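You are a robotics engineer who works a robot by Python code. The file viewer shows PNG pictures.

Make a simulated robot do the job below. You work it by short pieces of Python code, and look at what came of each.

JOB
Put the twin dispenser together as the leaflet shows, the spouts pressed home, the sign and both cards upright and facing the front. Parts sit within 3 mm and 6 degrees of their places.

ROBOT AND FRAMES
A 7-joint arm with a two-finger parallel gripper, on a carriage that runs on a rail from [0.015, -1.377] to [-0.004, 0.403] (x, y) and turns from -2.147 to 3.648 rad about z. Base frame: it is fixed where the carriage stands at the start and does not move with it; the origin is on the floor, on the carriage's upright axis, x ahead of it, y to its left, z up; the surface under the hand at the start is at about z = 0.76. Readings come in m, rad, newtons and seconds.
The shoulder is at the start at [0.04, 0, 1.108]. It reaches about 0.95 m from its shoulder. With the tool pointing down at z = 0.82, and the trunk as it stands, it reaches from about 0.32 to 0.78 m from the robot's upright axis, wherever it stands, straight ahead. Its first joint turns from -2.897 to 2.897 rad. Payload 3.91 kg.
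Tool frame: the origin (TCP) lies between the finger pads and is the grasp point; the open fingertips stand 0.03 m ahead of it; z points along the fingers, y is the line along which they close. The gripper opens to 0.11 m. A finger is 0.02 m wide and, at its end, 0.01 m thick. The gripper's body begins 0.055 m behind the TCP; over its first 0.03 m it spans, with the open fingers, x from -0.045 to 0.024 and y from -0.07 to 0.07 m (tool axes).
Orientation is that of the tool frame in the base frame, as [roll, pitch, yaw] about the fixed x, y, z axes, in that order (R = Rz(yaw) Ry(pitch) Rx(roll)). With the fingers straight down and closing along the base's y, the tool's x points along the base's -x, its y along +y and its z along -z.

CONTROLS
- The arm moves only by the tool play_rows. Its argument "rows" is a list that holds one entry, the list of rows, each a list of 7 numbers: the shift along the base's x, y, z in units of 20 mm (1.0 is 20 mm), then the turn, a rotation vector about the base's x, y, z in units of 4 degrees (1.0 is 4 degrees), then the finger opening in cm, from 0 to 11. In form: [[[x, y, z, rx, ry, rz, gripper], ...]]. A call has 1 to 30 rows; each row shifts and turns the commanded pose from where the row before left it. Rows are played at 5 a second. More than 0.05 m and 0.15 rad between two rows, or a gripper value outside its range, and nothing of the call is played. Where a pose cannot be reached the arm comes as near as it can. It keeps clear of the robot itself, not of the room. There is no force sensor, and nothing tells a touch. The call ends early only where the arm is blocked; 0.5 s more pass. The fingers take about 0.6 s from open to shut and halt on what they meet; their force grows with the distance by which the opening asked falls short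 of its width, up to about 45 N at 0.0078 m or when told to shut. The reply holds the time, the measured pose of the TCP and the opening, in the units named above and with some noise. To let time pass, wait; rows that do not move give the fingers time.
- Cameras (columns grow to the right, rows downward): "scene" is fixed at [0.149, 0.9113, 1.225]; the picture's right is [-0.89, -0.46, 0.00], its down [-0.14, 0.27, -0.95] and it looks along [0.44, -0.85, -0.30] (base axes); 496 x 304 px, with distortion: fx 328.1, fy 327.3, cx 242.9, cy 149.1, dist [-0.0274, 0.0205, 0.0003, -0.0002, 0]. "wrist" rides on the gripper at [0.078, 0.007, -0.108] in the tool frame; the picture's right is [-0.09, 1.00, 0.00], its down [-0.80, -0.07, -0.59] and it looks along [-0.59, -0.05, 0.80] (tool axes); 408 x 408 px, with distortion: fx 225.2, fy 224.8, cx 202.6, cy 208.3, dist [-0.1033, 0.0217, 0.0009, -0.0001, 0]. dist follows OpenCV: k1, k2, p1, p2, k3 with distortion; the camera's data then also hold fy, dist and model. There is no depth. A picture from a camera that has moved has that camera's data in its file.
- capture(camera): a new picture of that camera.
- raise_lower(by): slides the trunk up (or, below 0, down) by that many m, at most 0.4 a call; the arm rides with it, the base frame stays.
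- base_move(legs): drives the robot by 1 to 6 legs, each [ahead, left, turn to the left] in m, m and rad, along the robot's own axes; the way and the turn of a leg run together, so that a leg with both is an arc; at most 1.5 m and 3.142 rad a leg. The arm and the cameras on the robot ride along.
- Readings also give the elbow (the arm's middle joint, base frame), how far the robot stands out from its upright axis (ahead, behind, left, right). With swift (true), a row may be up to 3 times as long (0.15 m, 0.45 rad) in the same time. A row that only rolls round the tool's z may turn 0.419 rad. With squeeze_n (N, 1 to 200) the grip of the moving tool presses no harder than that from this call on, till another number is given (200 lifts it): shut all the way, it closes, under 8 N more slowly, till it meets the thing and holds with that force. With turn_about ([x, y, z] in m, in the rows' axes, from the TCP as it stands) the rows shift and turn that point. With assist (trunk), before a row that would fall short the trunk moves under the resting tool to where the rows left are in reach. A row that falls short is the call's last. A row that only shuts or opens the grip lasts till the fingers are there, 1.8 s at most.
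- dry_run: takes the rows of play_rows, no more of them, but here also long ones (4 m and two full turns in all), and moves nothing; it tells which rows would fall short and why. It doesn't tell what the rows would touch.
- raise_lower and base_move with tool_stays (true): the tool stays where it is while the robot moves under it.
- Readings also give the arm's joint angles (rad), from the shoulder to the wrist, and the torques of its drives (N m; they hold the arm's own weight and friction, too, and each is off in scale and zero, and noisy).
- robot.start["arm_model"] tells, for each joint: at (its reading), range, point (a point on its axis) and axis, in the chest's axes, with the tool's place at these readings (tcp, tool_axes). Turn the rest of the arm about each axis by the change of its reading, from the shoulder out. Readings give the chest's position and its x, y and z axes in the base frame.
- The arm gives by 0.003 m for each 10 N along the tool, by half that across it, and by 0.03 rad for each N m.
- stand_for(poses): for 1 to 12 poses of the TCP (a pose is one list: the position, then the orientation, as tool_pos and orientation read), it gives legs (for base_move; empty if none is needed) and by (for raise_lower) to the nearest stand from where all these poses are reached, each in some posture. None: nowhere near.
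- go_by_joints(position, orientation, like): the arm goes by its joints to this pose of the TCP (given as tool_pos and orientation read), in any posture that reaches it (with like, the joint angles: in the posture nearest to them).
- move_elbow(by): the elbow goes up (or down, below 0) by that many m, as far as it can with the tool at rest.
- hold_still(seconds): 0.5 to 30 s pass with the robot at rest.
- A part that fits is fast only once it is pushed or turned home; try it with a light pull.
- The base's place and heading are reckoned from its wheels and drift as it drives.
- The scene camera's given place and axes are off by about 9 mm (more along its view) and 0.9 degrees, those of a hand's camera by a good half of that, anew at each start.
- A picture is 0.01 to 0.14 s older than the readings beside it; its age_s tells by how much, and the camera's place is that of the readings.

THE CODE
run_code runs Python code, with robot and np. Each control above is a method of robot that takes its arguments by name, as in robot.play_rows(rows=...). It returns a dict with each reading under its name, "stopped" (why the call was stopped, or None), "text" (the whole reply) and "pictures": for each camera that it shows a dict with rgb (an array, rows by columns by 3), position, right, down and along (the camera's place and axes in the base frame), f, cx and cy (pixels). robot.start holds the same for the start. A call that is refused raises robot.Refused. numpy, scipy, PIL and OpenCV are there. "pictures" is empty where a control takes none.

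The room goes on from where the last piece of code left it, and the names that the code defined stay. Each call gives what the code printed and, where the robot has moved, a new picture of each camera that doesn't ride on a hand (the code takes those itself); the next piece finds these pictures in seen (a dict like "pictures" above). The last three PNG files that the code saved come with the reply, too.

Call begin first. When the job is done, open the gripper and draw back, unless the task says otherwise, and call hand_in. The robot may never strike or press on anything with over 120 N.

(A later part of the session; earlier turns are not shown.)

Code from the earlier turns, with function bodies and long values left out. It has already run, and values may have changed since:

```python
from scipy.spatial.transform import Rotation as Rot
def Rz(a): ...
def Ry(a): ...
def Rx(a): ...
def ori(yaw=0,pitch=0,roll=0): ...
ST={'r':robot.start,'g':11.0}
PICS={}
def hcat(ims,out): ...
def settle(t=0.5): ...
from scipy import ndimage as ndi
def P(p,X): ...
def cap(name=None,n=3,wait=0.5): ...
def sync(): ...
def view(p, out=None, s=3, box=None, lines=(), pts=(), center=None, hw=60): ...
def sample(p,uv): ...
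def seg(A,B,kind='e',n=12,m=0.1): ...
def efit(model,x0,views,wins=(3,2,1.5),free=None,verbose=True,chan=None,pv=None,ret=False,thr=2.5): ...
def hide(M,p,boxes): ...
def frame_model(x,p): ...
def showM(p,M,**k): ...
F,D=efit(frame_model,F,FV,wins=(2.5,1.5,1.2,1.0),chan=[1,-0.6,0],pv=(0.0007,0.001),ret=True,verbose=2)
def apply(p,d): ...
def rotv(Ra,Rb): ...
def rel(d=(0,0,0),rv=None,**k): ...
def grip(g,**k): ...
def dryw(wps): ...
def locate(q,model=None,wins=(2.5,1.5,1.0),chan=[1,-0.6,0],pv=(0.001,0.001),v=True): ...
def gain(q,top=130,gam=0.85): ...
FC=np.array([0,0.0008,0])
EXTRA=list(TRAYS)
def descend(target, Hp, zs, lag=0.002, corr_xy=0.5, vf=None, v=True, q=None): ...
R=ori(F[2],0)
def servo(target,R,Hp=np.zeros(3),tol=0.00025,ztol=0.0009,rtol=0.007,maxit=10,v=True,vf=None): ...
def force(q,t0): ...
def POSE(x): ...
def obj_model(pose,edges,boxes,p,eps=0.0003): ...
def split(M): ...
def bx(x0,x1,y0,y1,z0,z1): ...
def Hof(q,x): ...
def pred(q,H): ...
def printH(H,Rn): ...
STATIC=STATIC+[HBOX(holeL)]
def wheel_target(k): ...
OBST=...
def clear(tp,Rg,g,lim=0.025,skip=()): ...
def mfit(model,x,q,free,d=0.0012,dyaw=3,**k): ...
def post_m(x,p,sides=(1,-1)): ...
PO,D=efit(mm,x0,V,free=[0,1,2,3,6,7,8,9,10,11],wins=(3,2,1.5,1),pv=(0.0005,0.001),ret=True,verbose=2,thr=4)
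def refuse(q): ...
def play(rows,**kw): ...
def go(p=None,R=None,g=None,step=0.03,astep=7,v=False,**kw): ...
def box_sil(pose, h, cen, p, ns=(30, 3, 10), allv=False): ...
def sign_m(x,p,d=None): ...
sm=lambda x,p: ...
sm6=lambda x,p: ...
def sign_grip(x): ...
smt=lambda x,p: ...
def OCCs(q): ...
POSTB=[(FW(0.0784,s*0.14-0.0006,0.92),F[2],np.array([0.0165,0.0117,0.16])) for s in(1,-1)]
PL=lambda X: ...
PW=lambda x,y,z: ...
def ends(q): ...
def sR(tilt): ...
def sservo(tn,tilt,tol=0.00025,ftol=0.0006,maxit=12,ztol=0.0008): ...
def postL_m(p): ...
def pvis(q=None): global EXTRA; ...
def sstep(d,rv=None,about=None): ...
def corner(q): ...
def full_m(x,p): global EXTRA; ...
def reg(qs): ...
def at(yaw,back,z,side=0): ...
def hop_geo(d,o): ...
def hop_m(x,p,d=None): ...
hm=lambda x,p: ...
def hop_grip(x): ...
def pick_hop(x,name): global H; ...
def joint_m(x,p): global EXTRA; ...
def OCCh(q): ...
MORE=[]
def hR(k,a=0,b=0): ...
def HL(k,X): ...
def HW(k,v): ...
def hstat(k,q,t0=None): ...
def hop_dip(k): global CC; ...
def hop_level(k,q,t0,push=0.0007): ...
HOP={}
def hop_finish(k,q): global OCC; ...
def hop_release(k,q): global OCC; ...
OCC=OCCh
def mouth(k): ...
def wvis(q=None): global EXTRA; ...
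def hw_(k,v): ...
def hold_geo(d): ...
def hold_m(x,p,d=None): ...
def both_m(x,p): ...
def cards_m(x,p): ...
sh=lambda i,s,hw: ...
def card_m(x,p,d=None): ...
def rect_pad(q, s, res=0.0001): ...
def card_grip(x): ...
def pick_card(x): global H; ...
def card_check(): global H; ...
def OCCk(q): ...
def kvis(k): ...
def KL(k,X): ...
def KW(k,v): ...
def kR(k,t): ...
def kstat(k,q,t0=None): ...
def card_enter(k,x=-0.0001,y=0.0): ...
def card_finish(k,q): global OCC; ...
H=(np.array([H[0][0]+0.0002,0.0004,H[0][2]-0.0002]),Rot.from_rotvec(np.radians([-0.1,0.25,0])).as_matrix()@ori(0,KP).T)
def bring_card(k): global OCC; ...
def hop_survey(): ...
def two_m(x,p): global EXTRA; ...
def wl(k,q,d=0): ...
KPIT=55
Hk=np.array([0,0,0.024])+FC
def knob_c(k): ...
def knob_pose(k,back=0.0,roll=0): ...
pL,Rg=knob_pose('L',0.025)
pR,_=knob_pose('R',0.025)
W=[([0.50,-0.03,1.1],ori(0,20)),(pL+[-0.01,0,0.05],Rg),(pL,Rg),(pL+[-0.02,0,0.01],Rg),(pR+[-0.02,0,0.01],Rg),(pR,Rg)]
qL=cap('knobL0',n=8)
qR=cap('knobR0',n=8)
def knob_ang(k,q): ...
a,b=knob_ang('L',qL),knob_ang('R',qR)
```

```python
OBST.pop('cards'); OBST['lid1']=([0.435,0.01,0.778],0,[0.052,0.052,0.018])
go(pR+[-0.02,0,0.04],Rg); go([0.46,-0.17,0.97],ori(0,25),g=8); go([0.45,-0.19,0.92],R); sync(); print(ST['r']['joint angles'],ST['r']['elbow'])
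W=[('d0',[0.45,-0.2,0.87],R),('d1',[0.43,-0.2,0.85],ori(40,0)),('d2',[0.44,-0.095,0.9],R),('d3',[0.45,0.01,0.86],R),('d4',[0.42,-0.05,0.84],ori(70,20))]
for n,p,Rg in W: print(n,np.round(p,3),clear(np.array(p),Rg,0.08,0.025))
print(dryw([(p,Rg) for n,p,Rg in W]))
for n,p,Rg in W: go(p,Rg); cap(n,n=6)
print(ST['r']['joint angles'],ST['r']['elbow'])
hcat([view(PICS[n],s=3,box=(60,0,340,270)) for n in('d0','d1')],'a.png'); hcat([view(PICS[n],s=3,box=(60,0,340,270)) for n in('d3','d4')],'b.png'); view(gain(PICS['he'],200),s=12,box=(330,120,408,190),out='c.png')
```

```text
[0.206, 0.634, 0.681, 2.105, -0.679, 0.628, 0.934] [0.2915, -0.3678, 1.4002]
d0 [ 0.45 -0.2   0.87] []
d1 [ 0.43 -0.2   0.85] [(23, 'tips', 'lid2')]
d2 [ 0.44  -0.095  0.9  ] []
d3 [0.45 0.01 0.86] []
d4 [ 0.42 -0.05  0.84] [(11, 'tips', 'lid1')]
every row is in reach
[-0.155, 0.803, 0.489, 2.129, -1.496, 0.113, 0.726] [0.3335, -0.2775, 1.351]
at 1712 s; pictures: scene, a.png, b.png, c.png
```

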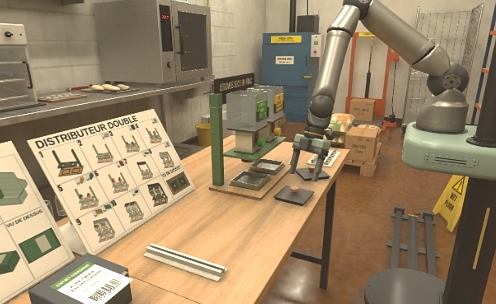

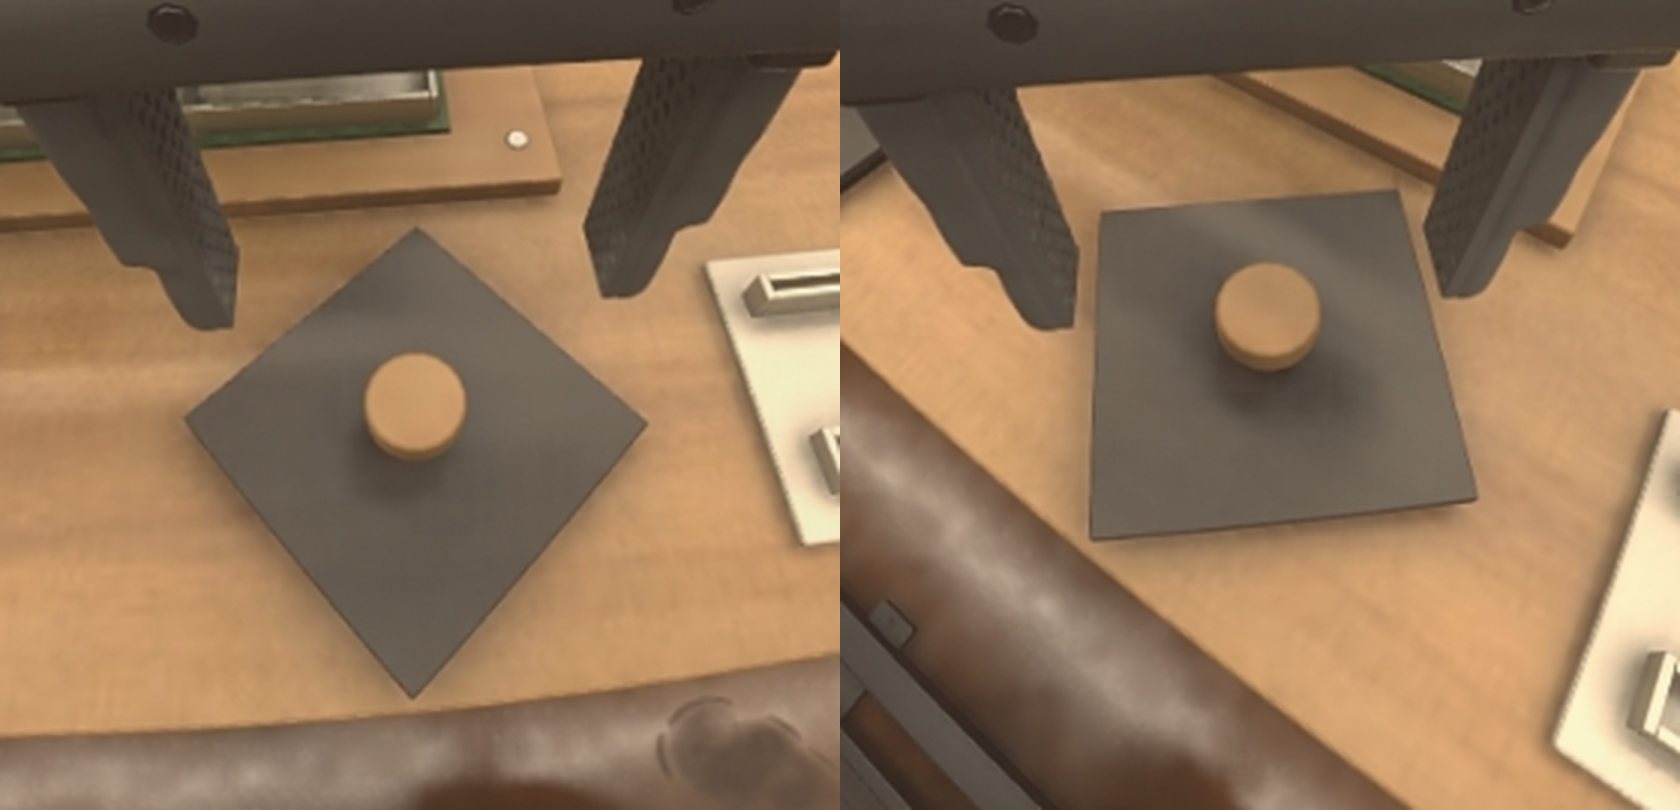

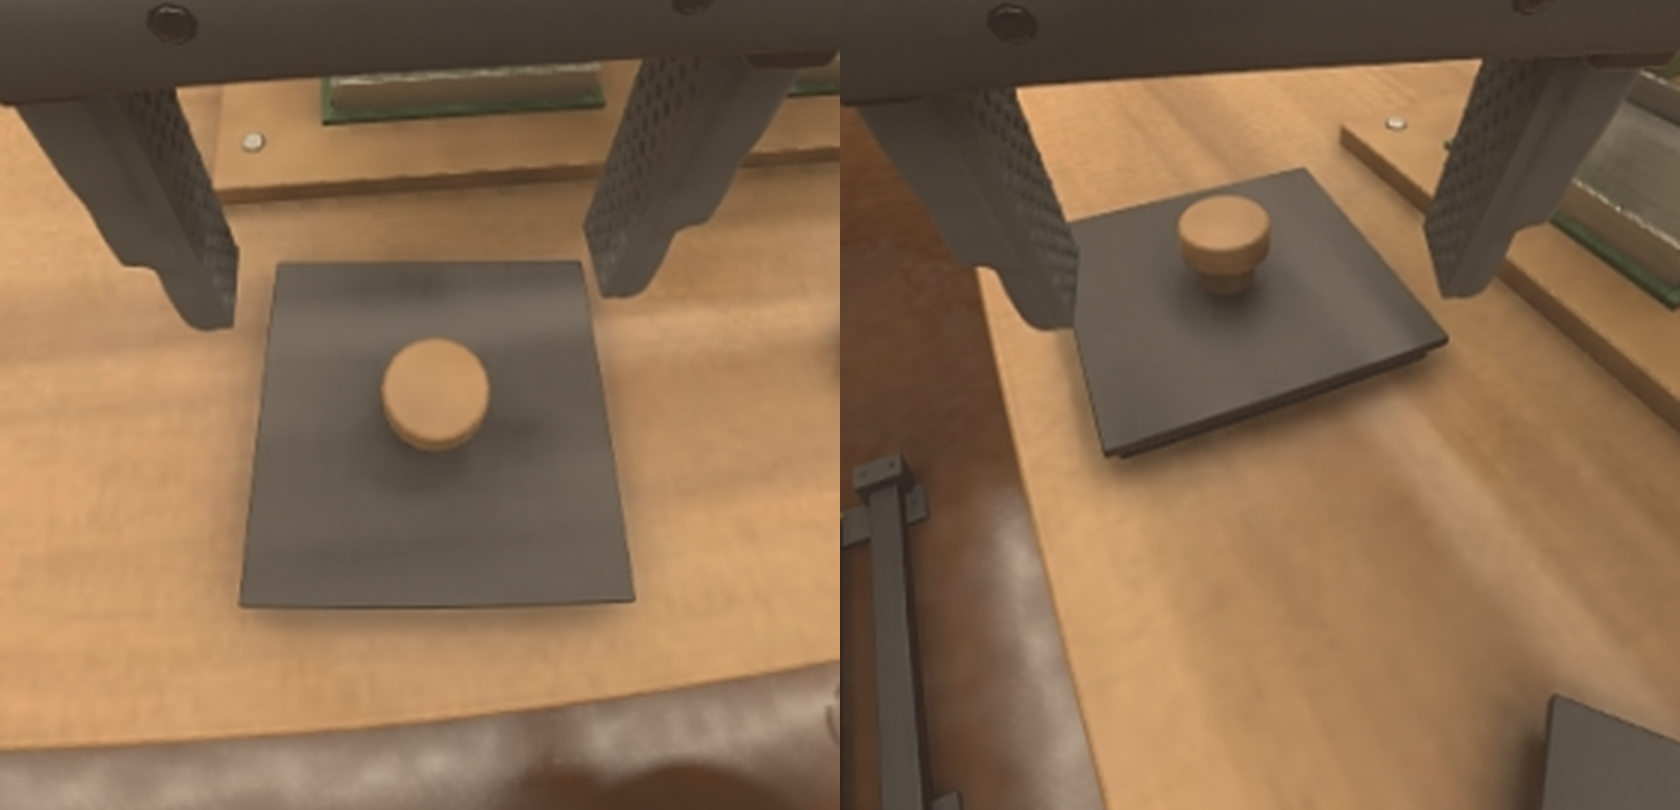

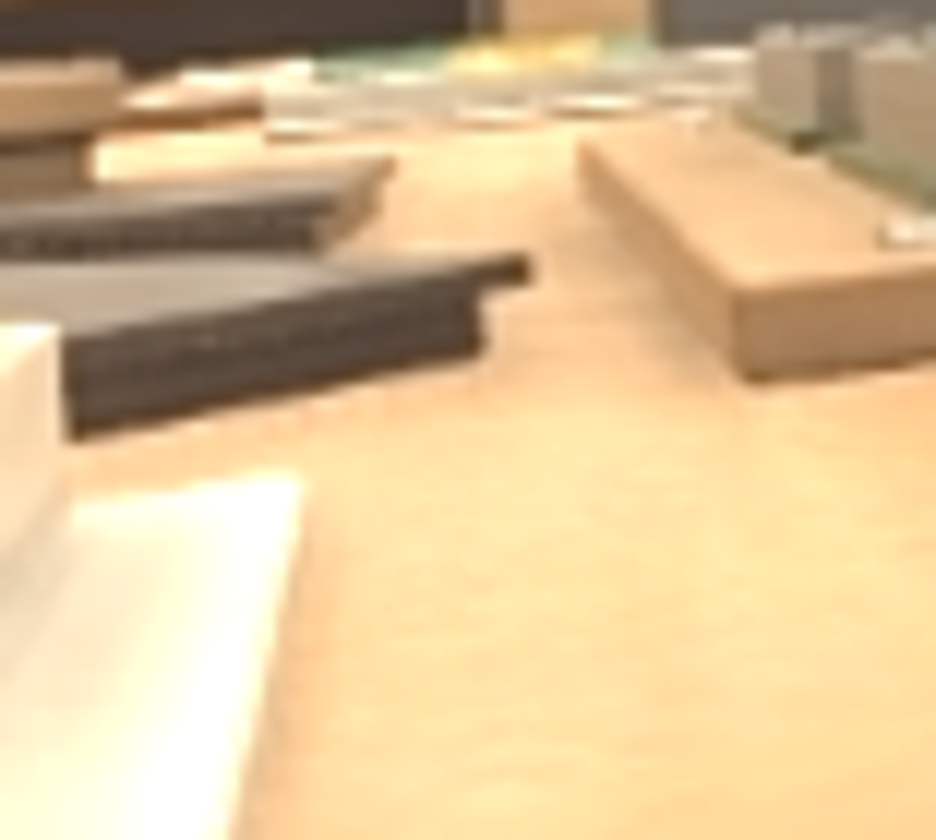

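```python
def lid_m(x,p,d=None,knob=True):
    a,t,b,dp,kh,kr=LD if d is None else d; a/=2;b/=2; c,Rr=POSE(x); o=(p['o']-c)@Rr; E=[]
    N=[(1,0),(0,-1),(-1,0),(0,1)]
    def ring(u,z,cond,n=14):
        C=[[u,u,z],[u,-u,z],[-u,-u,z],[-u,u,z],[u,u,z]]
        for i in range(4):
            h=o[0]*N[i][0]+o[1]*N[i][1]-u; X,T,_=seg(C[i],C[i+1],n=n,m=0.07); E.append((X,T,'e' if cond(h) else 'x'))
    ring(a,0,lambda h:h<=0); ring(a,-t,lambda h:h>0 and (h+a-b)*(dp-t)/(o[2]+dp)<(a-b)); ring(b,-dp,lambda h:h>0 and h*(dp-t)/(o[2]+dp)>(a-b)*1.2)
    an=np.arctan2(o[1],o[0])+np.pi+np.radians(np.linspace(-80,80,12)); E.append((np.stack([kr*np.cos(an),kr*np.sin(an),np.full(12,kh)],1),np.stack([-np.sin(an),np.cos(an),0*an],1),'e' if knob else 'x'))
    M=obj_model(x[:6],[(X,T,'e') for X,T,k in E],[bx(-a,a,-a,a,-t,0),bx(-0.0125,0.0125,-0.0125,0.0125,0,0.021)] if 0 else [bx(-a,a,-a,a,-t,0)],p)
    return split([(X,T,np.full(len(X),'x') if e[2]=='x' else k) for (X,T,k),e in zip(M,E)])
LD=np.array([0.1,0.004,0.093,0.012,0.022,0.013])
xa=mfit(lid_m,[0.436,0.008,0.772,-4,0,0],PICS['d3'],[0,1,3],thr=5); xb=mfit(lid_m,[0.438,-0.2,0.772,41,0,0],PICS['d1'],[0,1,3],thr=5); print(xa,xb)
lm=lambda x,p:(lid_m([*x[0:2],x[6],x[2],0,0],p,x[7:13]) if p['tp'][1]>-0.12 else [])+(lid_m([*x[3:5],x[6],x[5],0,0],p,x[7:13]) if p['tp'][1]<-0.07 else [])
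V=['d0','d1','d2','d3','d4']; x0=[xa[0],xa[1],xa[3],xb[0],xb[1],xb[3],0.772,*LD]
LX,D=efit(lm,x0,V,free=[0,1,2,3,4,5,6,7,10,11,12],wins=(4,3,2,1.2),pv=(0.0005,0.001),ret=True,verbose=2,thr=5); print(np.round(D*1000,2))
sh=lambda i:showM(gain(apply(PICS[V[i]],D[i]),200),lm(LX,PICS[V[i]]),s=4,box=(110,20,310,230))
hcat([sh(0),sh(1)],'a.png'); hcat([sh(3),sh(4)],'b.png')
```

```text
[ 0.435   0.0068  0.772  -3.9926  0.      0.    ] [ 0.4362 -0.1988  0.772  40.3913  0.      0.    ]
fit [ 0.4345  0.0066 -3.956   0.4363 -0.1987 40.3213  0.7712  0.1     0.004   0.093   0.0101  0.0218  0.0133] n 375 med px 0.09 sd*1e3 [ 0.32  0.44 86.09  0.32  0.31 81.67  0.59  0.28  0.41  0.28  0.12]
[[ 0.31  0.03  0.33  0.09 -0.32 -0.02]
 [ 0.07  0.11 -0.47  0.02  0.14 -0.08]
 [-0.16  0.16  0.3  -0.04  0.19 -0.18]
 [-0.51 -0.19  0.13 -0.17  0.17  0.05]
 [ 0.29 -0.11 -0.29 -0.04 -0.12 -0.23]]
at 1712 s; pictures: a.png, b.png
```

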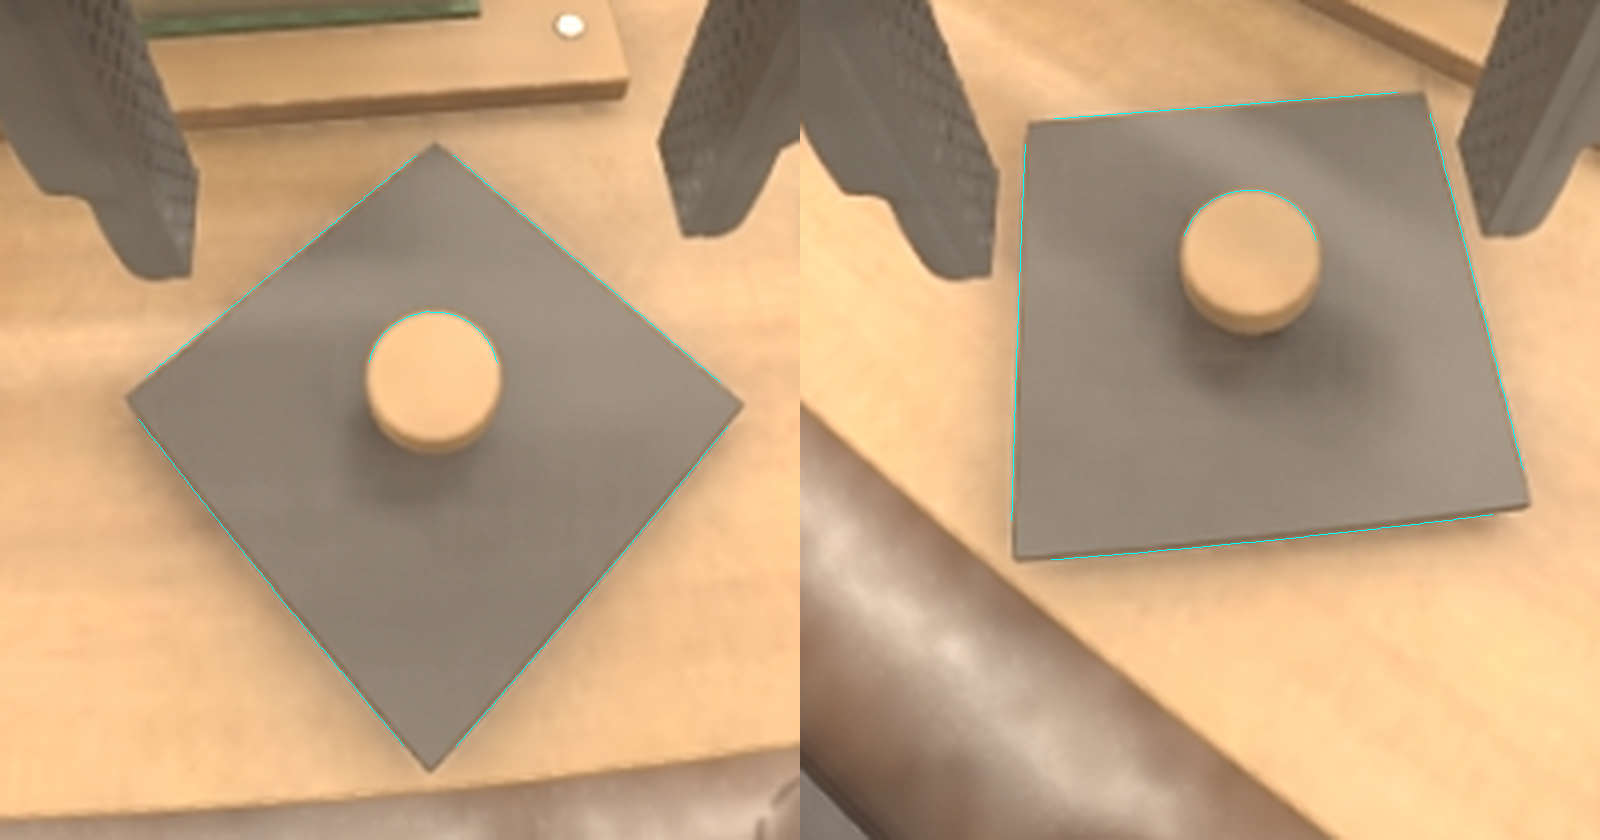

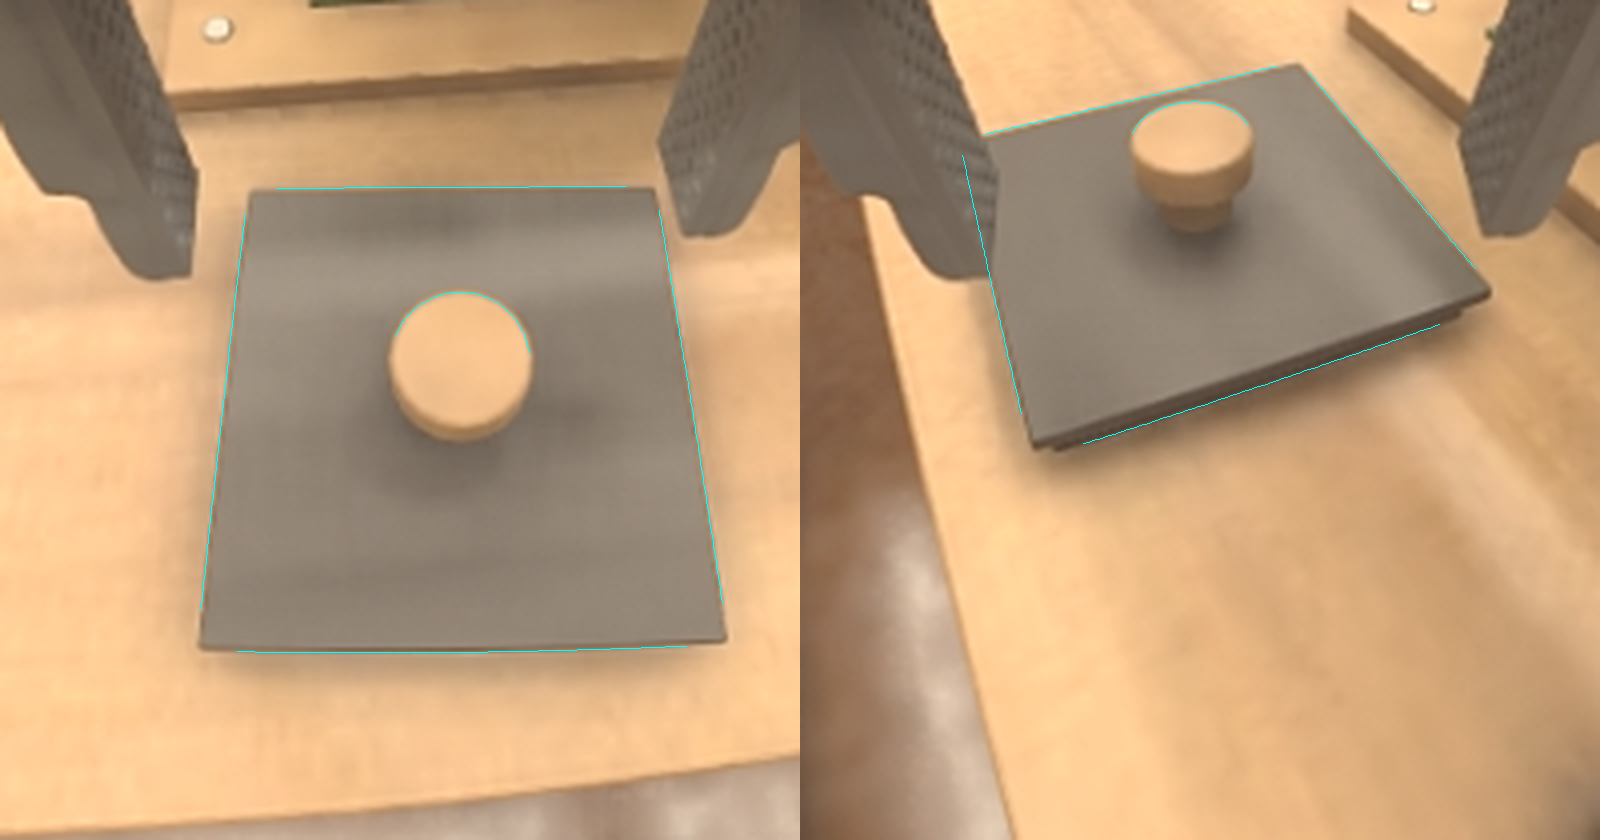

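```python
LD=np.array([0.1,0.0035,0.093,0.011,0.0218,0.0133])
def lid_grip(x):
    c,Rr=POSE([*x[:4],0,0]); Rg=ori(x[3],0); return c+[0,0,0.004]-Rg@np.array([-0.0003,0.0006,0.0308]),Rg
def pick_lid(x,name):
    global H
    x=np.array(x,float); xs=x.copy(); tp,Rg=lid_grip(x)
    go(tp+[0,0,0.06],Rg,g=4.2); sync(); go(tp+[0,0,0.03],Rg,step=0.012); print(ST['r']['joint angles'])
    for j,h in enumerate((0.03,0,0,0,0,0)):
        q=cap(); x=efit(lid_m,x,[q],free=[0,1,2,3],wins=(3,2,1.2),thr=5,verbose=False); tp,Rg=lid_grip(x); e=tp+[0,0,h]-q['tp']; er=rotv(Rg,q['tR'])
        print(np.round(x[:4],4),'e',np.round(e*1000,1),np.round(np.degrees(er),2)); assert np.linalg.norm(x[:3]-xs[:3])<0.004
        if h==0 and np.linalg.norm(e)<0.0009 or j==5: break
        rel(e*(1 if np.linalg.norm(e)>0.003 else 0.7),er*(0.8 if np.linalg.norm(er)>0.006 else 0),step=0.008)
    Rn=ori(0,0).T; printH(Hof(q,x),Rn)
    print('grip',grip(0,squeeze_n=30)); q=cap(n=5); x=efit(lid_m,x,[q],wins=(2.5,1.5,1.2),thr=5); H=Hof(q,x); printH(H,Rn)
    rel([0,0,0.008],step=0.004); rel([0,0,0.03],step=0.01); settle(1.5); q=cap(n=8); print(q['g'])
    x=efit(lid_m,pred(q,H),[q],wins=(2.5,1.5,1.2),thr=5,verbose=2); printH(Hof(q,x),Rn)
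    x=efit(lid_m,pred(q,H),[q],free=[0,1,2,3],wins=(2.5,1.5,1.2),thr=5,verbose=2); printH(Hof(q,x),Rn); H=Hof(q,x); OBST.pop(name,None)
    showM(gain(q,200),lid_m(x,q),s=5,box=(60,0,340,270),out='a.png'); return q
go([0.43,-0.03,0.88],ori(30,0)); q=pick_lid([LX[0],LX[1],LX[6],LX[2],0,0],'lid1')
```

```text
[-0.346, 0.927, 0.511, 1.768, -0.712, 0.642, 1.342]
[ 0.4352  0.0062  0.7711 -3.9187] e [-0.   1.  -0.1] [ 0.12 -0.17  0.02]
[ 0.4353  0.0057  0.7717 -3.972 ] e [ -0.5  -0.3 -30.1] [ 0.14 -0.2   0.02]
[ 0.4351  0.0066  0.7711 -3.8226] e [ 0.1 -0.  -0.7] [ 0.12 -0.22  0.07]
H [-0.53  0.64 35.55] rot [-0.14 -0.21 -0.07]
grip 0.0263
fit [ 0.4348  0.0061  0.7714 -3.8648  0.2592  0.1004] n 46 med px 0.08 
H [-0.46  0.56 35.39] rot [-0.24  0.06 -0.05]
0.0263
fit [ 0.4351  0.0062  0.8066 -4.0493  0.2621 -0.6773] n 47 med px 0.06 sd*1e3 [  0.07   0.14   0.15 128.27 212.05 516.59]
H [-0.5   0.74 35.61] rot [0.56 0.06 0.08]
fit [ 0.435   0.006   0.8066 -3.97    0.2708  0.1187] n 47 med px 0.08 sd*1e3 [  0.07   0.07   0.15 109.9 ]
H [-0.49  0.51 35.58] rot [-0.24  0.06 -0.  ]
at 1726 s; pictures: scene, a.png
```

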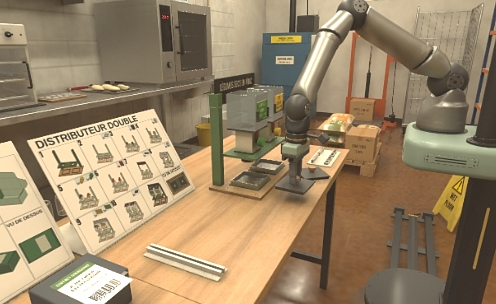

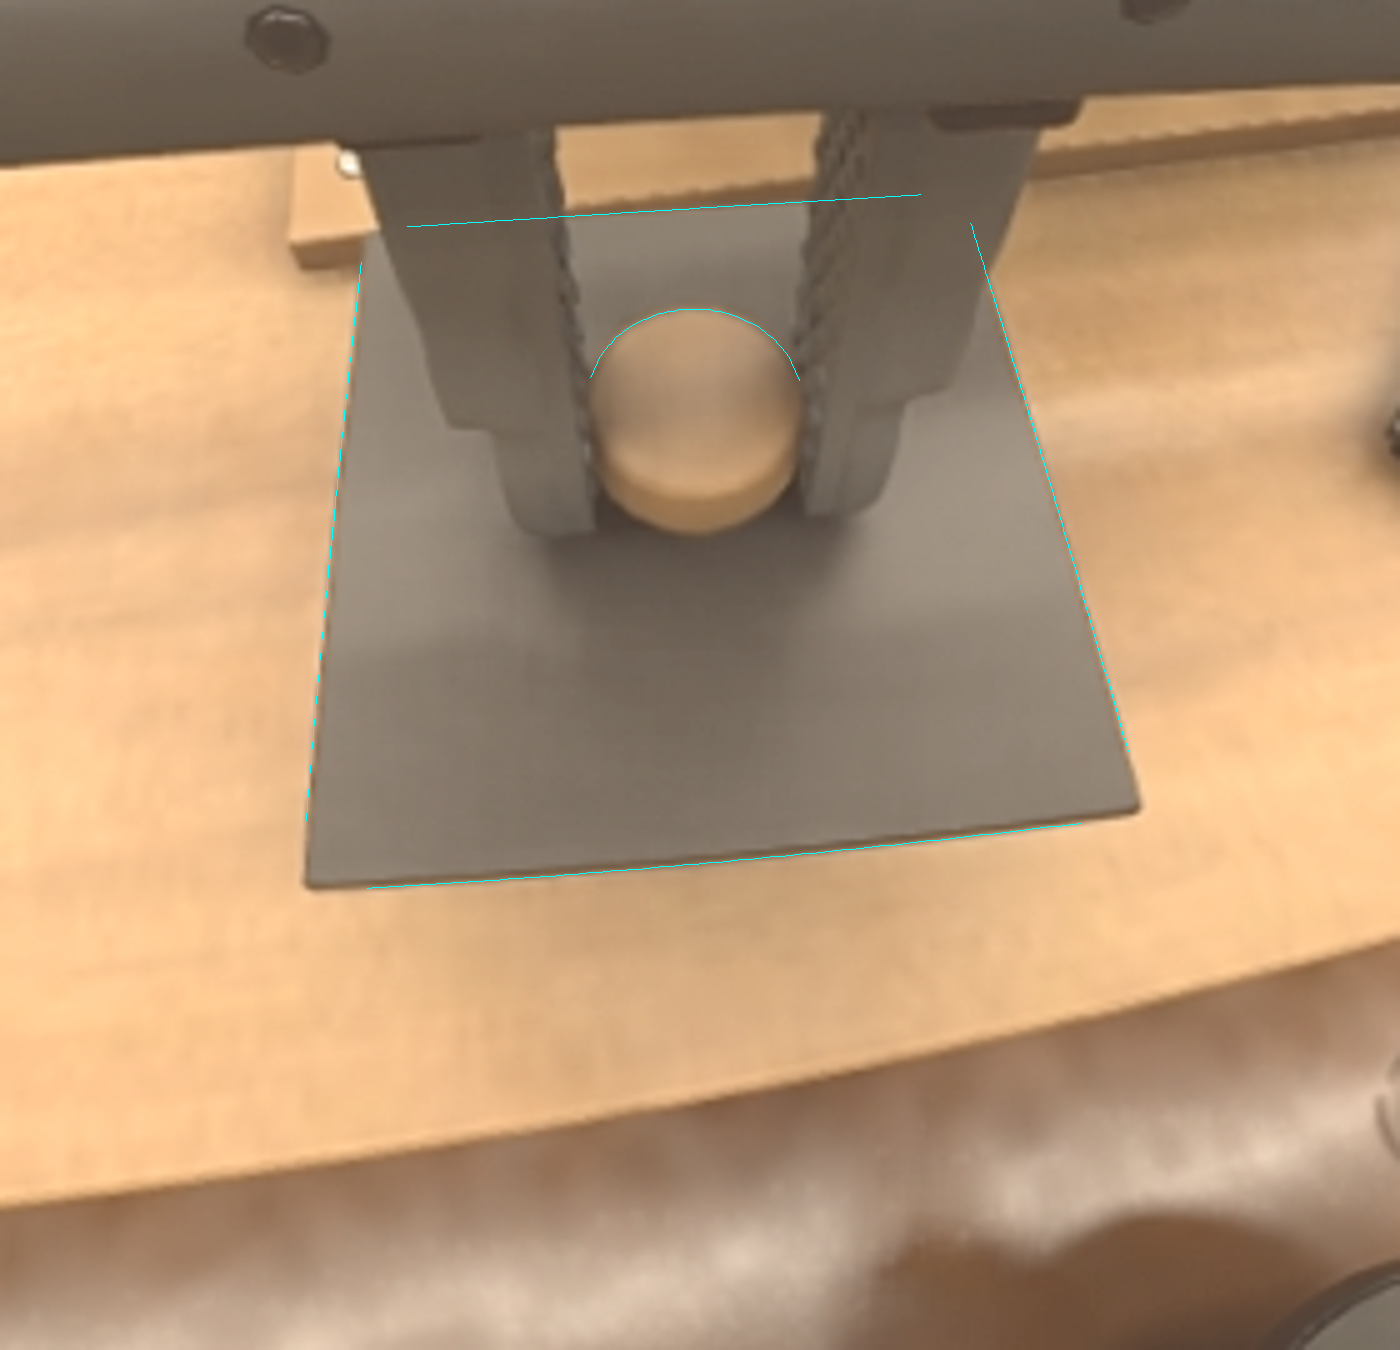

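```python
LIDS={}
def OCCl(q):
    c=q['tp']+q['tR']@H[0]; Rr=q['tR']@H[1]; yaw=np.degrees(np.arctan2(Rr[1,0],Rr[0,0]))
    return [(c+Rr@np.array([u,v,-0.003]),yaw,np.array([0.0265,0.0265,0.005])) for u in(-0.025,0.025) for v in(-0.025,0.025)]
def lvis(q=None):
    global EXTRA
    q=q or cap(); r=q
    for wins in((2.5,1.8),(1.2,1)):
        ob=(OCC(r) if OCC else [])+[(np.array(x[:3])-[0,0,0.003],x[3],np.array([0.051,0.051,0.005])) for x in LIDS.values()]
        EXTRA=STATIC+POSTB+[OBST['sign']]+MORE+ob; M=frame_model(F,r)+hide(post_m(PO,r),r,[OBST['sign']]+MORE+ob)
        for i,k in enumerate('LR'):
            c,Rr=POSE(HOP[k]); hb=[(c+Rr@np.array([-0.053,0,-0.052]),HOP[k][3],np.array([0.005,0.046,0.031]))]; cb=[(KW(k,[-0.002,0,-0.0025]),HOP[k][3],np.array([0.002,0.0405,0.028]))]
            oth=[OBST['hop'+'RL'[i]]]
            M+=hide(hop_m(HOP[k],r),r,hb+oth+ob)+hide(hold_m(HOP[k],r),r,cb+oth+ob)
        for k,x in LIDS.items(): M+=hide(lid_m(x,r),r,OCC(r) if OCC else [])
        r=locate(q if wins[0]>2 else r,model=lambda x,p:M,v=False,chan=None,wins=wins,pv=(0.0008,0.001))
    r['raw']=q; r['M']=M; return r
def DL(k,X): c,Rr=POSE(HOP[k]); return (np.array(X)-c)@Rr
def DW(k,v): c,Rr=POSE(HOP[k]); return c+Rr@np.array(v,float)
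def dR(k,a=0,b=0): return POSE(HOP[k])[1]@Ry(a)@Rx(b)@H[1].T
def dstat(k,q,t0=None):
    print('C',np.round(DL(k,q['tp']+q['tR']@LC)*1000+[46.5,46.5,0],2),'PB',np.round(DL(k,q['tp']+q['tR']@PB)*1000,2),'raw',np.round(DL(k,q['raw']['tp']+q['raw']['tR']@PB)*1000,2),'rot',np.round(np.degrees(rotv(q['tR'],dR(k))),2),'F',None if t0 is None else np.round(force(q,t0)[:3],1))
def bring_lid(k):
    global H,PB,LC,OCC
    H=(H[0],Rot.from_rotvec([0,0,1]*rotv(H[1],ori(0,0).T)).as_matrix()@ori(0,0).T); PB=H[0]+H[1]@[0,0,-0.011]; LC=H[0]+H[1]@[-0.0465,-0.0465,-0.011]; OCC=OCCl
    Rg=dR(k); tp=DW(k,[0,0,0.035])-Rg@PB
    go([0.44,ST['p'][1],0.95]); go([0.46,tp[1],1.17],Rg); go([0.55,tp[1],1.17]); sync(); go(tp,Rg,step=0.02); go(tp-[0,0,0.025],Rg,step=0.01)
    q=lvis(cap(n=6)); dstat(k,q); x=efit(lid_m,pred(q,H),[q],free=[0,1,2,3],wins=(2,1.2),thr=5); printH(Hof(q,x),H[1]); print(q['q'])
    showM(gain(q,200),q['M'],s=4,out='a.png'); return q
q=bring_lid('L')
```

```text
C [ 1.01 -2.12 13.71] PB [ 0.85 -1.96 13.63] raw [ 0.44 -1.07 12.86] rot [-0.06  0.04  0.2 ] F None
fit [ 0.6118 -0.019   1.1037  0.907   0.0362 -0.169 ] n 36 med px 0.12 
H [-0.57  0.48 35.62] rot [-0.    0.    0.11]
[-0.211, 0.852, 0.705, 0.944, -0.511, 1.496, 0.745]
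at 1734 s; pictures: scene, a.png
```

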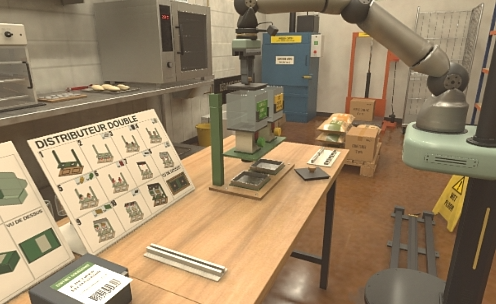

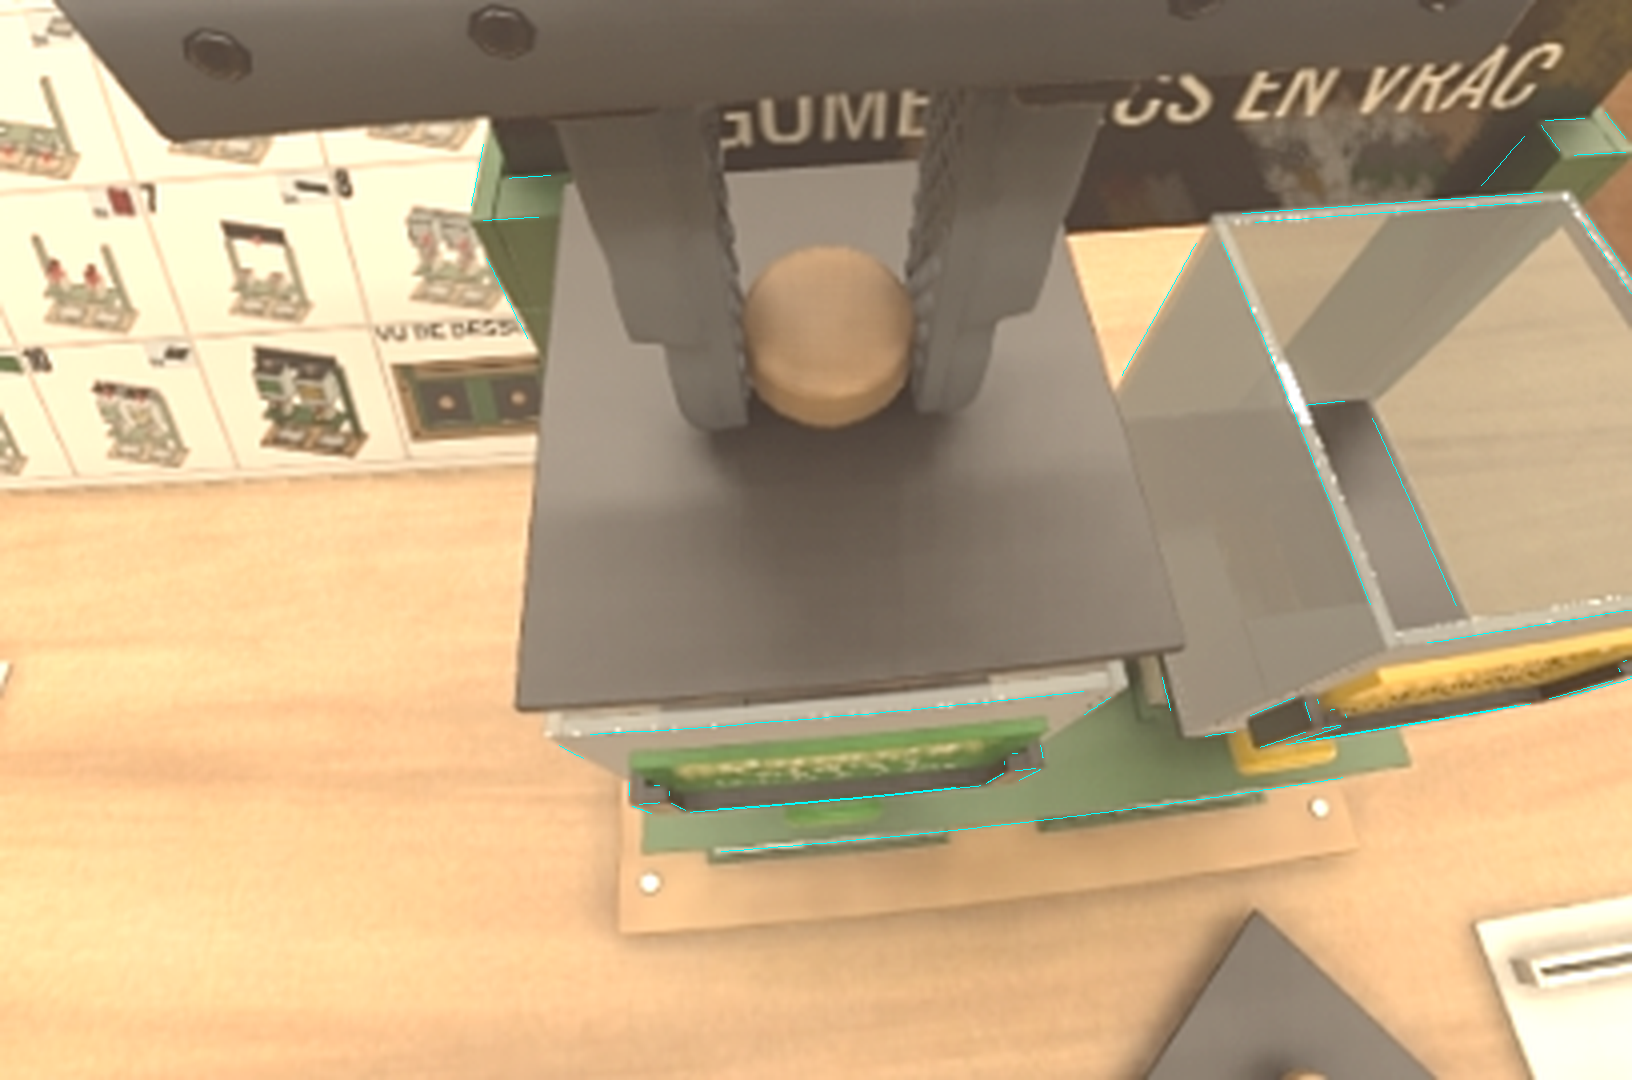

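```python
def lid_place(k,push=0.0005):
    Rt=dR(k,-2.5,2.5); T=lambda a,z:DW(k,[-0.0465+a,-0.0465+a,z])
    go(T(0.0012,0.006)-Rt@LC,Rt,astep=1.5)
    q=servo(T(0.0012,0.0015),Rt,LC,tol=0.0004,ztol=0.0006,vf=lvis,maxit=6); t0=q['tq']; dstat(k,q,t0)
    ok,q=descend(T(0.0012,0),LC,T(0,0)[2]+np.array([0,-0.0012,-0.0024]),q=q,vf=lvis,lag=0.0014); dstat(k,q,t0)
    if not ok: return False,q
    TT=T(-push,-0.0026)
    for i in range(2):
        e=TT-(q['tp']+q['tR']@LC); rel(e*0.8); q=lvis(); dstat(k,q,t0)
    for a in(1.8,1.1,0.5,0):
        Rn_=dR(k,-a,a); e=(TT-(q['tp']+q['tR']@LC))*0.5; go(ST['p']+ST['R']@LC+e-Rn_@LC,Rn_); q=lvis(); dstat(k,q,t0)
        if DL(k,q['tp']+q['tR']@LC)[2]>-0.001: print('rides up'); return False,q
    x=efit(lid_m,pred(q,H),[q],free=[0,1,2,3,4],wins=(2,1.2),thr=5); printH(Hof(q,x),H[1])
    ok,q=descend(DW(k,[0,0,0]),PB,DW(k,[0,0,0])[2]+np.array([-0.004,-0.0055,-0.0068,-0.008,-0.0092]),q=q,vf=lvis,lag=0.0012); dstat(k,q,t0)
    x=efit(lid_m,pred(q,H),[q],free=[0,1,2,3,4],wins=(2,1.2),thr=5); printH(Hof(q,x),H[1])
    return True,q
ok,q=lid_place('L'); print(ok); showM(gain(q,200),q['M']+lid_m(pred(q,H),q),s=4,out='a.png')
```

```text
servo 0 [-1.14  1.6  -8.02] [0.11 0.16 0.12]
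  servo 6 [ 0.35  0.54 -0.05] [0.11 0.14 0.11]
C [0.84 0.66 1.55] PB [0.79 0.54 5.62] raw [0.65 0.54 4.86] rot [ 2.42 -2.61 -0.05] F [-0. -0. -0.]
  down to 1.0792 at [ 0.19 -0.26 -0.18] lag -0.2 rot [-0.1  -0.15 -0.14] tq [  1.   -24.35  -8.95]
  down to 1.0780 at [ 0.14 -0.14 -1.94] lag -0.7 rot [-0.08 -0.16 -0.14] tq [  1.33 -24.52  -8.89]
  down to 1.0768 at [ 0.18 -0.13 -3.18] lag -0.8 rot [-0.09 -0.15 -0.13] tq [  1.7  -24.14  -9.13]
C [ 1.38  1.07 -3.18] PB [1.34 0.93 0.92] raw [0.48 1.05 0.09] rot [ 2.44 -2.62 -0.06] F [-0.6 -0.1 -0.1]
C [ 0.58  0.68 -2.31] PB [0.56 0.51 1.8 ] raw [0.05 1.21 0.81] rot [ 2.46 -2.6  -0.09] F [ 0.1  0.1 -0.1]
C [-0.37 -0.67 -2.63] PB [-0.31 -0.91  1.51] raw [-0.17 -0.61  0.53] rot [ 2.47 -2.63 -0.19] F [-0.7 -0.1  0.4]
C [-0.4  -0.7  -2.79] PB [-0.27 -0.92  0.14] raw [-1.17 -0.58 -0.43] rot [ 1.59 -2.03 -0.21] F [ 0.8  1.  -0.4]
C [ 0.04 -0.56 -3.08] PB [ 0.1  -0.65 -1.2 ] raw [-0.33 -0.24 -1.73] rot [ 1.19 -1.12 -0.09] F [ 0.5  0.9 -0.9]
C [-0.3  -0.71 -2.31] PB [-0.22 -0.8  -1.38] raw [-0.4  -0.37 -1.97] rot [ 0.58 -0.56 -0.11] F [ 1.3  1.1 -1.3]
C [-0.95 -0.39 -2.3 ] PB [-0.67 -0.67 -2.3 ] raw [-1.28  0.27 -2.92] rot [-0.08 -0.09 -0.35] F [ 0.8  0.5 -0.5]
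fit [ 0.6104 -0.0178  1.0877  0.4078 -0.0874 -0.1967] n 46 med px 0.13 
H [-0.68  0.51 35.69] rot [0.   0.   0.06]
  down to 1.0751 at [-0.59 -0.77 -4.24] lag -0.2 rot [-0.16 -0.07 -0.29] tq [  1.3  -24.92  -8.55]
  down to 1.0736 at [-0.28  0.49 -5.32] lag 0.2 rot [-0.16 -0.03 -0.18] tq [  1.1  -25.51  -8.71]
  down to 1.0723 at [-0.19  0.48 -6.36] lag 0.4 rot [-0.1  -0.08 -0.19] tq [  1.17 -25.01  -8.6 ]
  down to 1.0711 at [ 0.23 -0.38 -7.53] lag 0.5 rot [-0.08  0.01 -0.16] tq [  1.34 -25.01  -8.63]
  down to 1.0699 at [ 0.25 -0.35 -7.78] lag 1.4 rot [-0.01 -0.02 -0.16] tq [  1.16 -23.95  -7.32]
C [ 0.11 -0.21 -7.78] PB [ 0.25 -0.34 -7.78] raw [-0.19  0.56 -8.32] rot [-0.01 -0.02 -0.16] F [2.7 1.6 1.1]
fit [ 0.6111 -0.0174  1.0822  0.5537  0.097  -0.1271] n 47 med px 0.1 
H [-0.5   0.51 35.63] rot [-0.    0.12  0.1 ]
True
at 1755 s; pictures: scene, a.png
```

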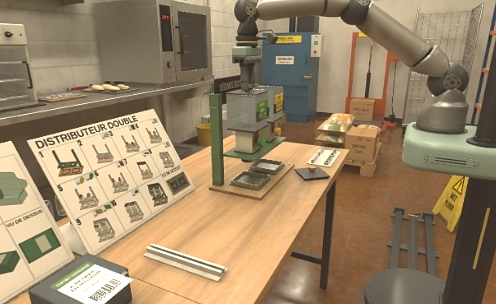

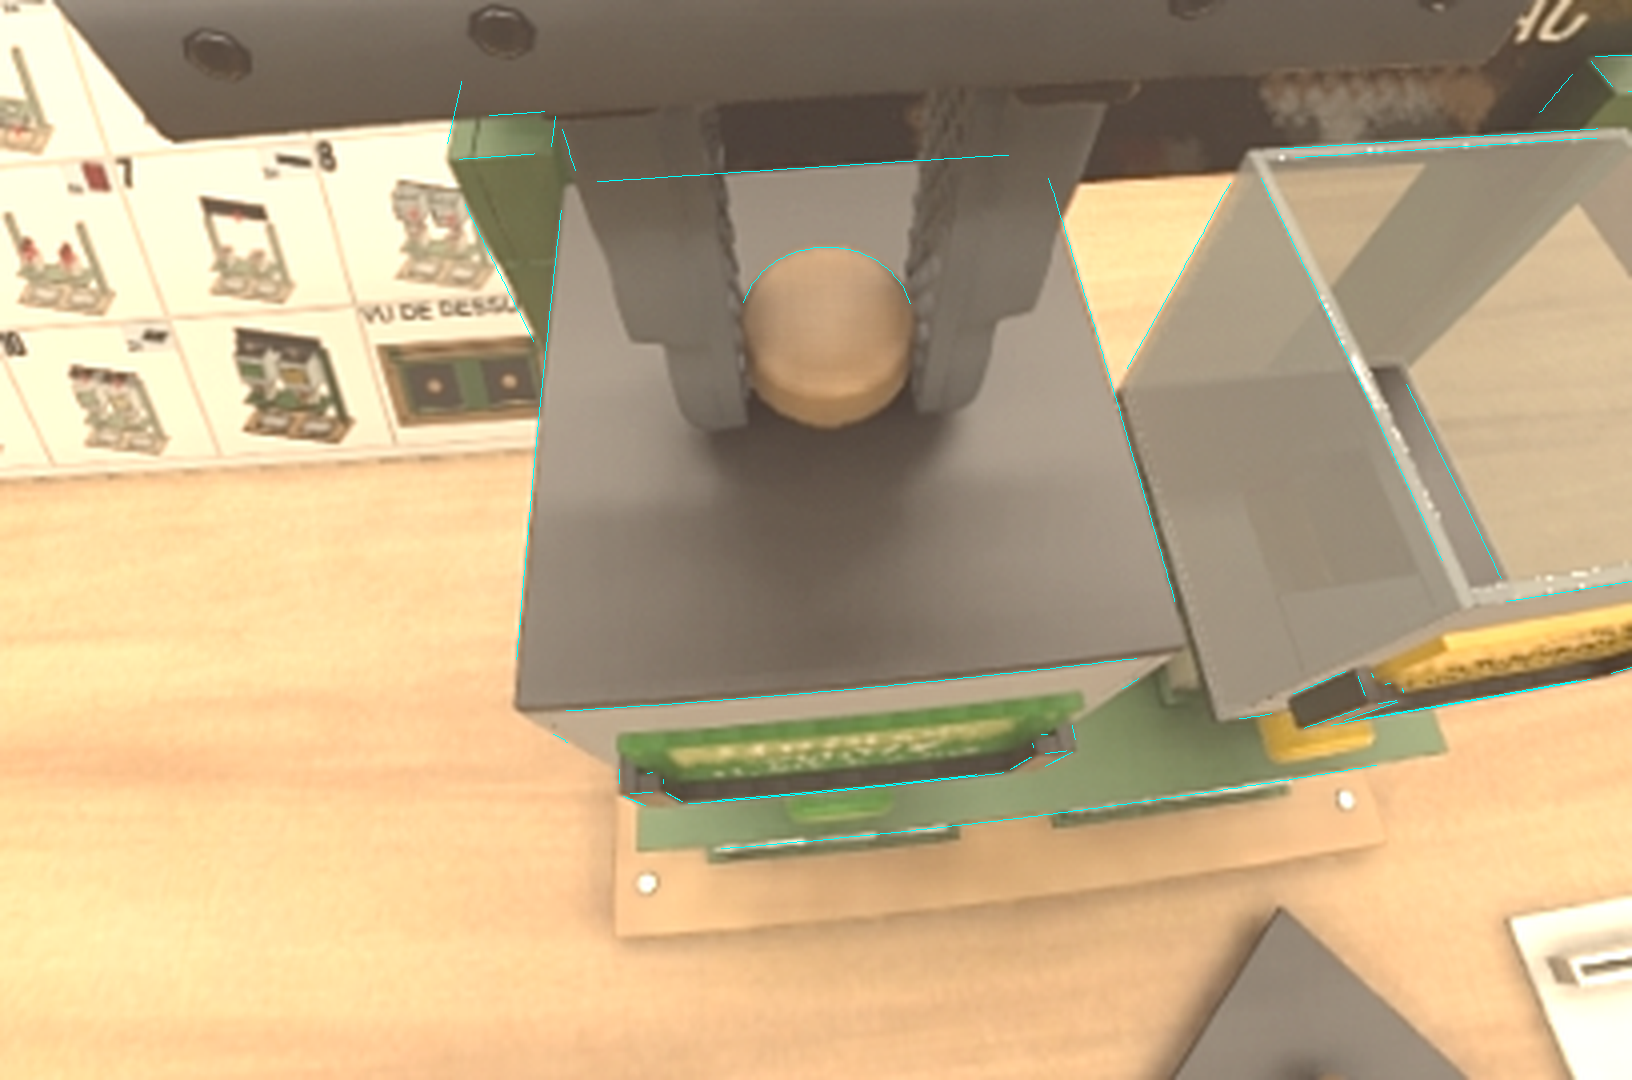

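```python
def lid_release(k,q):
    global OCC
    x=pred(q,H); rel([0,0,0.0008]); grip(3.2); settle(0.5); grip(4.2); rel([0,0,0.04],step=0.01); grip(9); sync()
    OCC=lambda q:[(np.array(x[:3])-[0,0,0.003],x[3],np.array([0.052,0.052,0.005]))]; q=lvis(cap(n=6)); OCC=None
    x=efit(lid_m,x,[q],wins=(2,1.2),thr=5,verbose=2); print('lid rel',np.round(DL(k,x[:3])*1000,2),np.round(x[3:]-HOP[k][3:],2)); LIDS[k]=x
    OBST['lid'+k]=(np.array(x[:3])+[0,0,0.009],x[3],np.array([0.051,0.051,0.014])); return q
q=lid_release('L',q); showM(gain(q,200),lid_m(LIDS['L'],q),s=3,out='b.png')
go([0.5,-0.05,1.17],R); go([0.45,-0.18,1.05],R); go([0.436,-0.2,0.9],ori(40,0),g=4.2); print(ST['r']['joint angles'])
q=pick_lid([LX[3],LX[4],LX[6],LX[5],0,0],'lid2')
```

```text
fit [ 0.6111 -0.0175  1.082   0.6046  0.0202 -0.2026] n 68 med px 0.09 sd*1e3 [  0.09   0.07   0.21 119.23 210.63 250.06]
lid rel [ 0.26 -0.39  2.89] [-0.22  0.03 -0.09]
[0.248, 0.675, 0.705, 2.161, -0.813, 0.586, 0.358]
[0.101, 0.796, 0.532, 2.135, -0.955, 0.464, 0.485]
[ 0.4363 -0.1981  0.7703 40.3154] e [-1.4 -0.6 -0.3] [0.13 0.27 0.06]
[ 0.4356 -0.1983  0.7702 40.3757] e [ -0.5  -0.1 -30.4] [0.17 0.26 0.15]
[ 0.4362 -0.1983  0.7702 40.2941] e [ 0.5 -0.3  0. ] [ 0.18  0.24 -0.37]
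H [-0.45  0.2  34.79] rot [-0.29  0.06  0.37]
grip 0.026
fit [ 0.4359 -0.1976  0.7712 40.362   0.2619  0.2583] n 44 med px 0.08 
H [-0.24  0.43 34.79] rot [-0.2   0.33  0.37]
0.026
fit [ 0.4367 -0.1975  0.8099 40.3774  0.1515 -0.4728] n 47 med px 0.08 sd*1e3 [  0.11   0.13   0.15 128.74 238.04 546.3 ]
H [-0.34  0.68 34.96] rot [0.53 0.28 0.36]
fit [ 0.4368 -0.1977  0.8099 40.4635  0.2069  0.2492] n 46 med px 0.12 sd*1e3 [  0.07   0.08   0.16 107.9 ]
H [-0.33  0.48 34.94] rot [-0.2   0.33  0.27]
at 1778 s; pictures: scene, b.png, a.png
```

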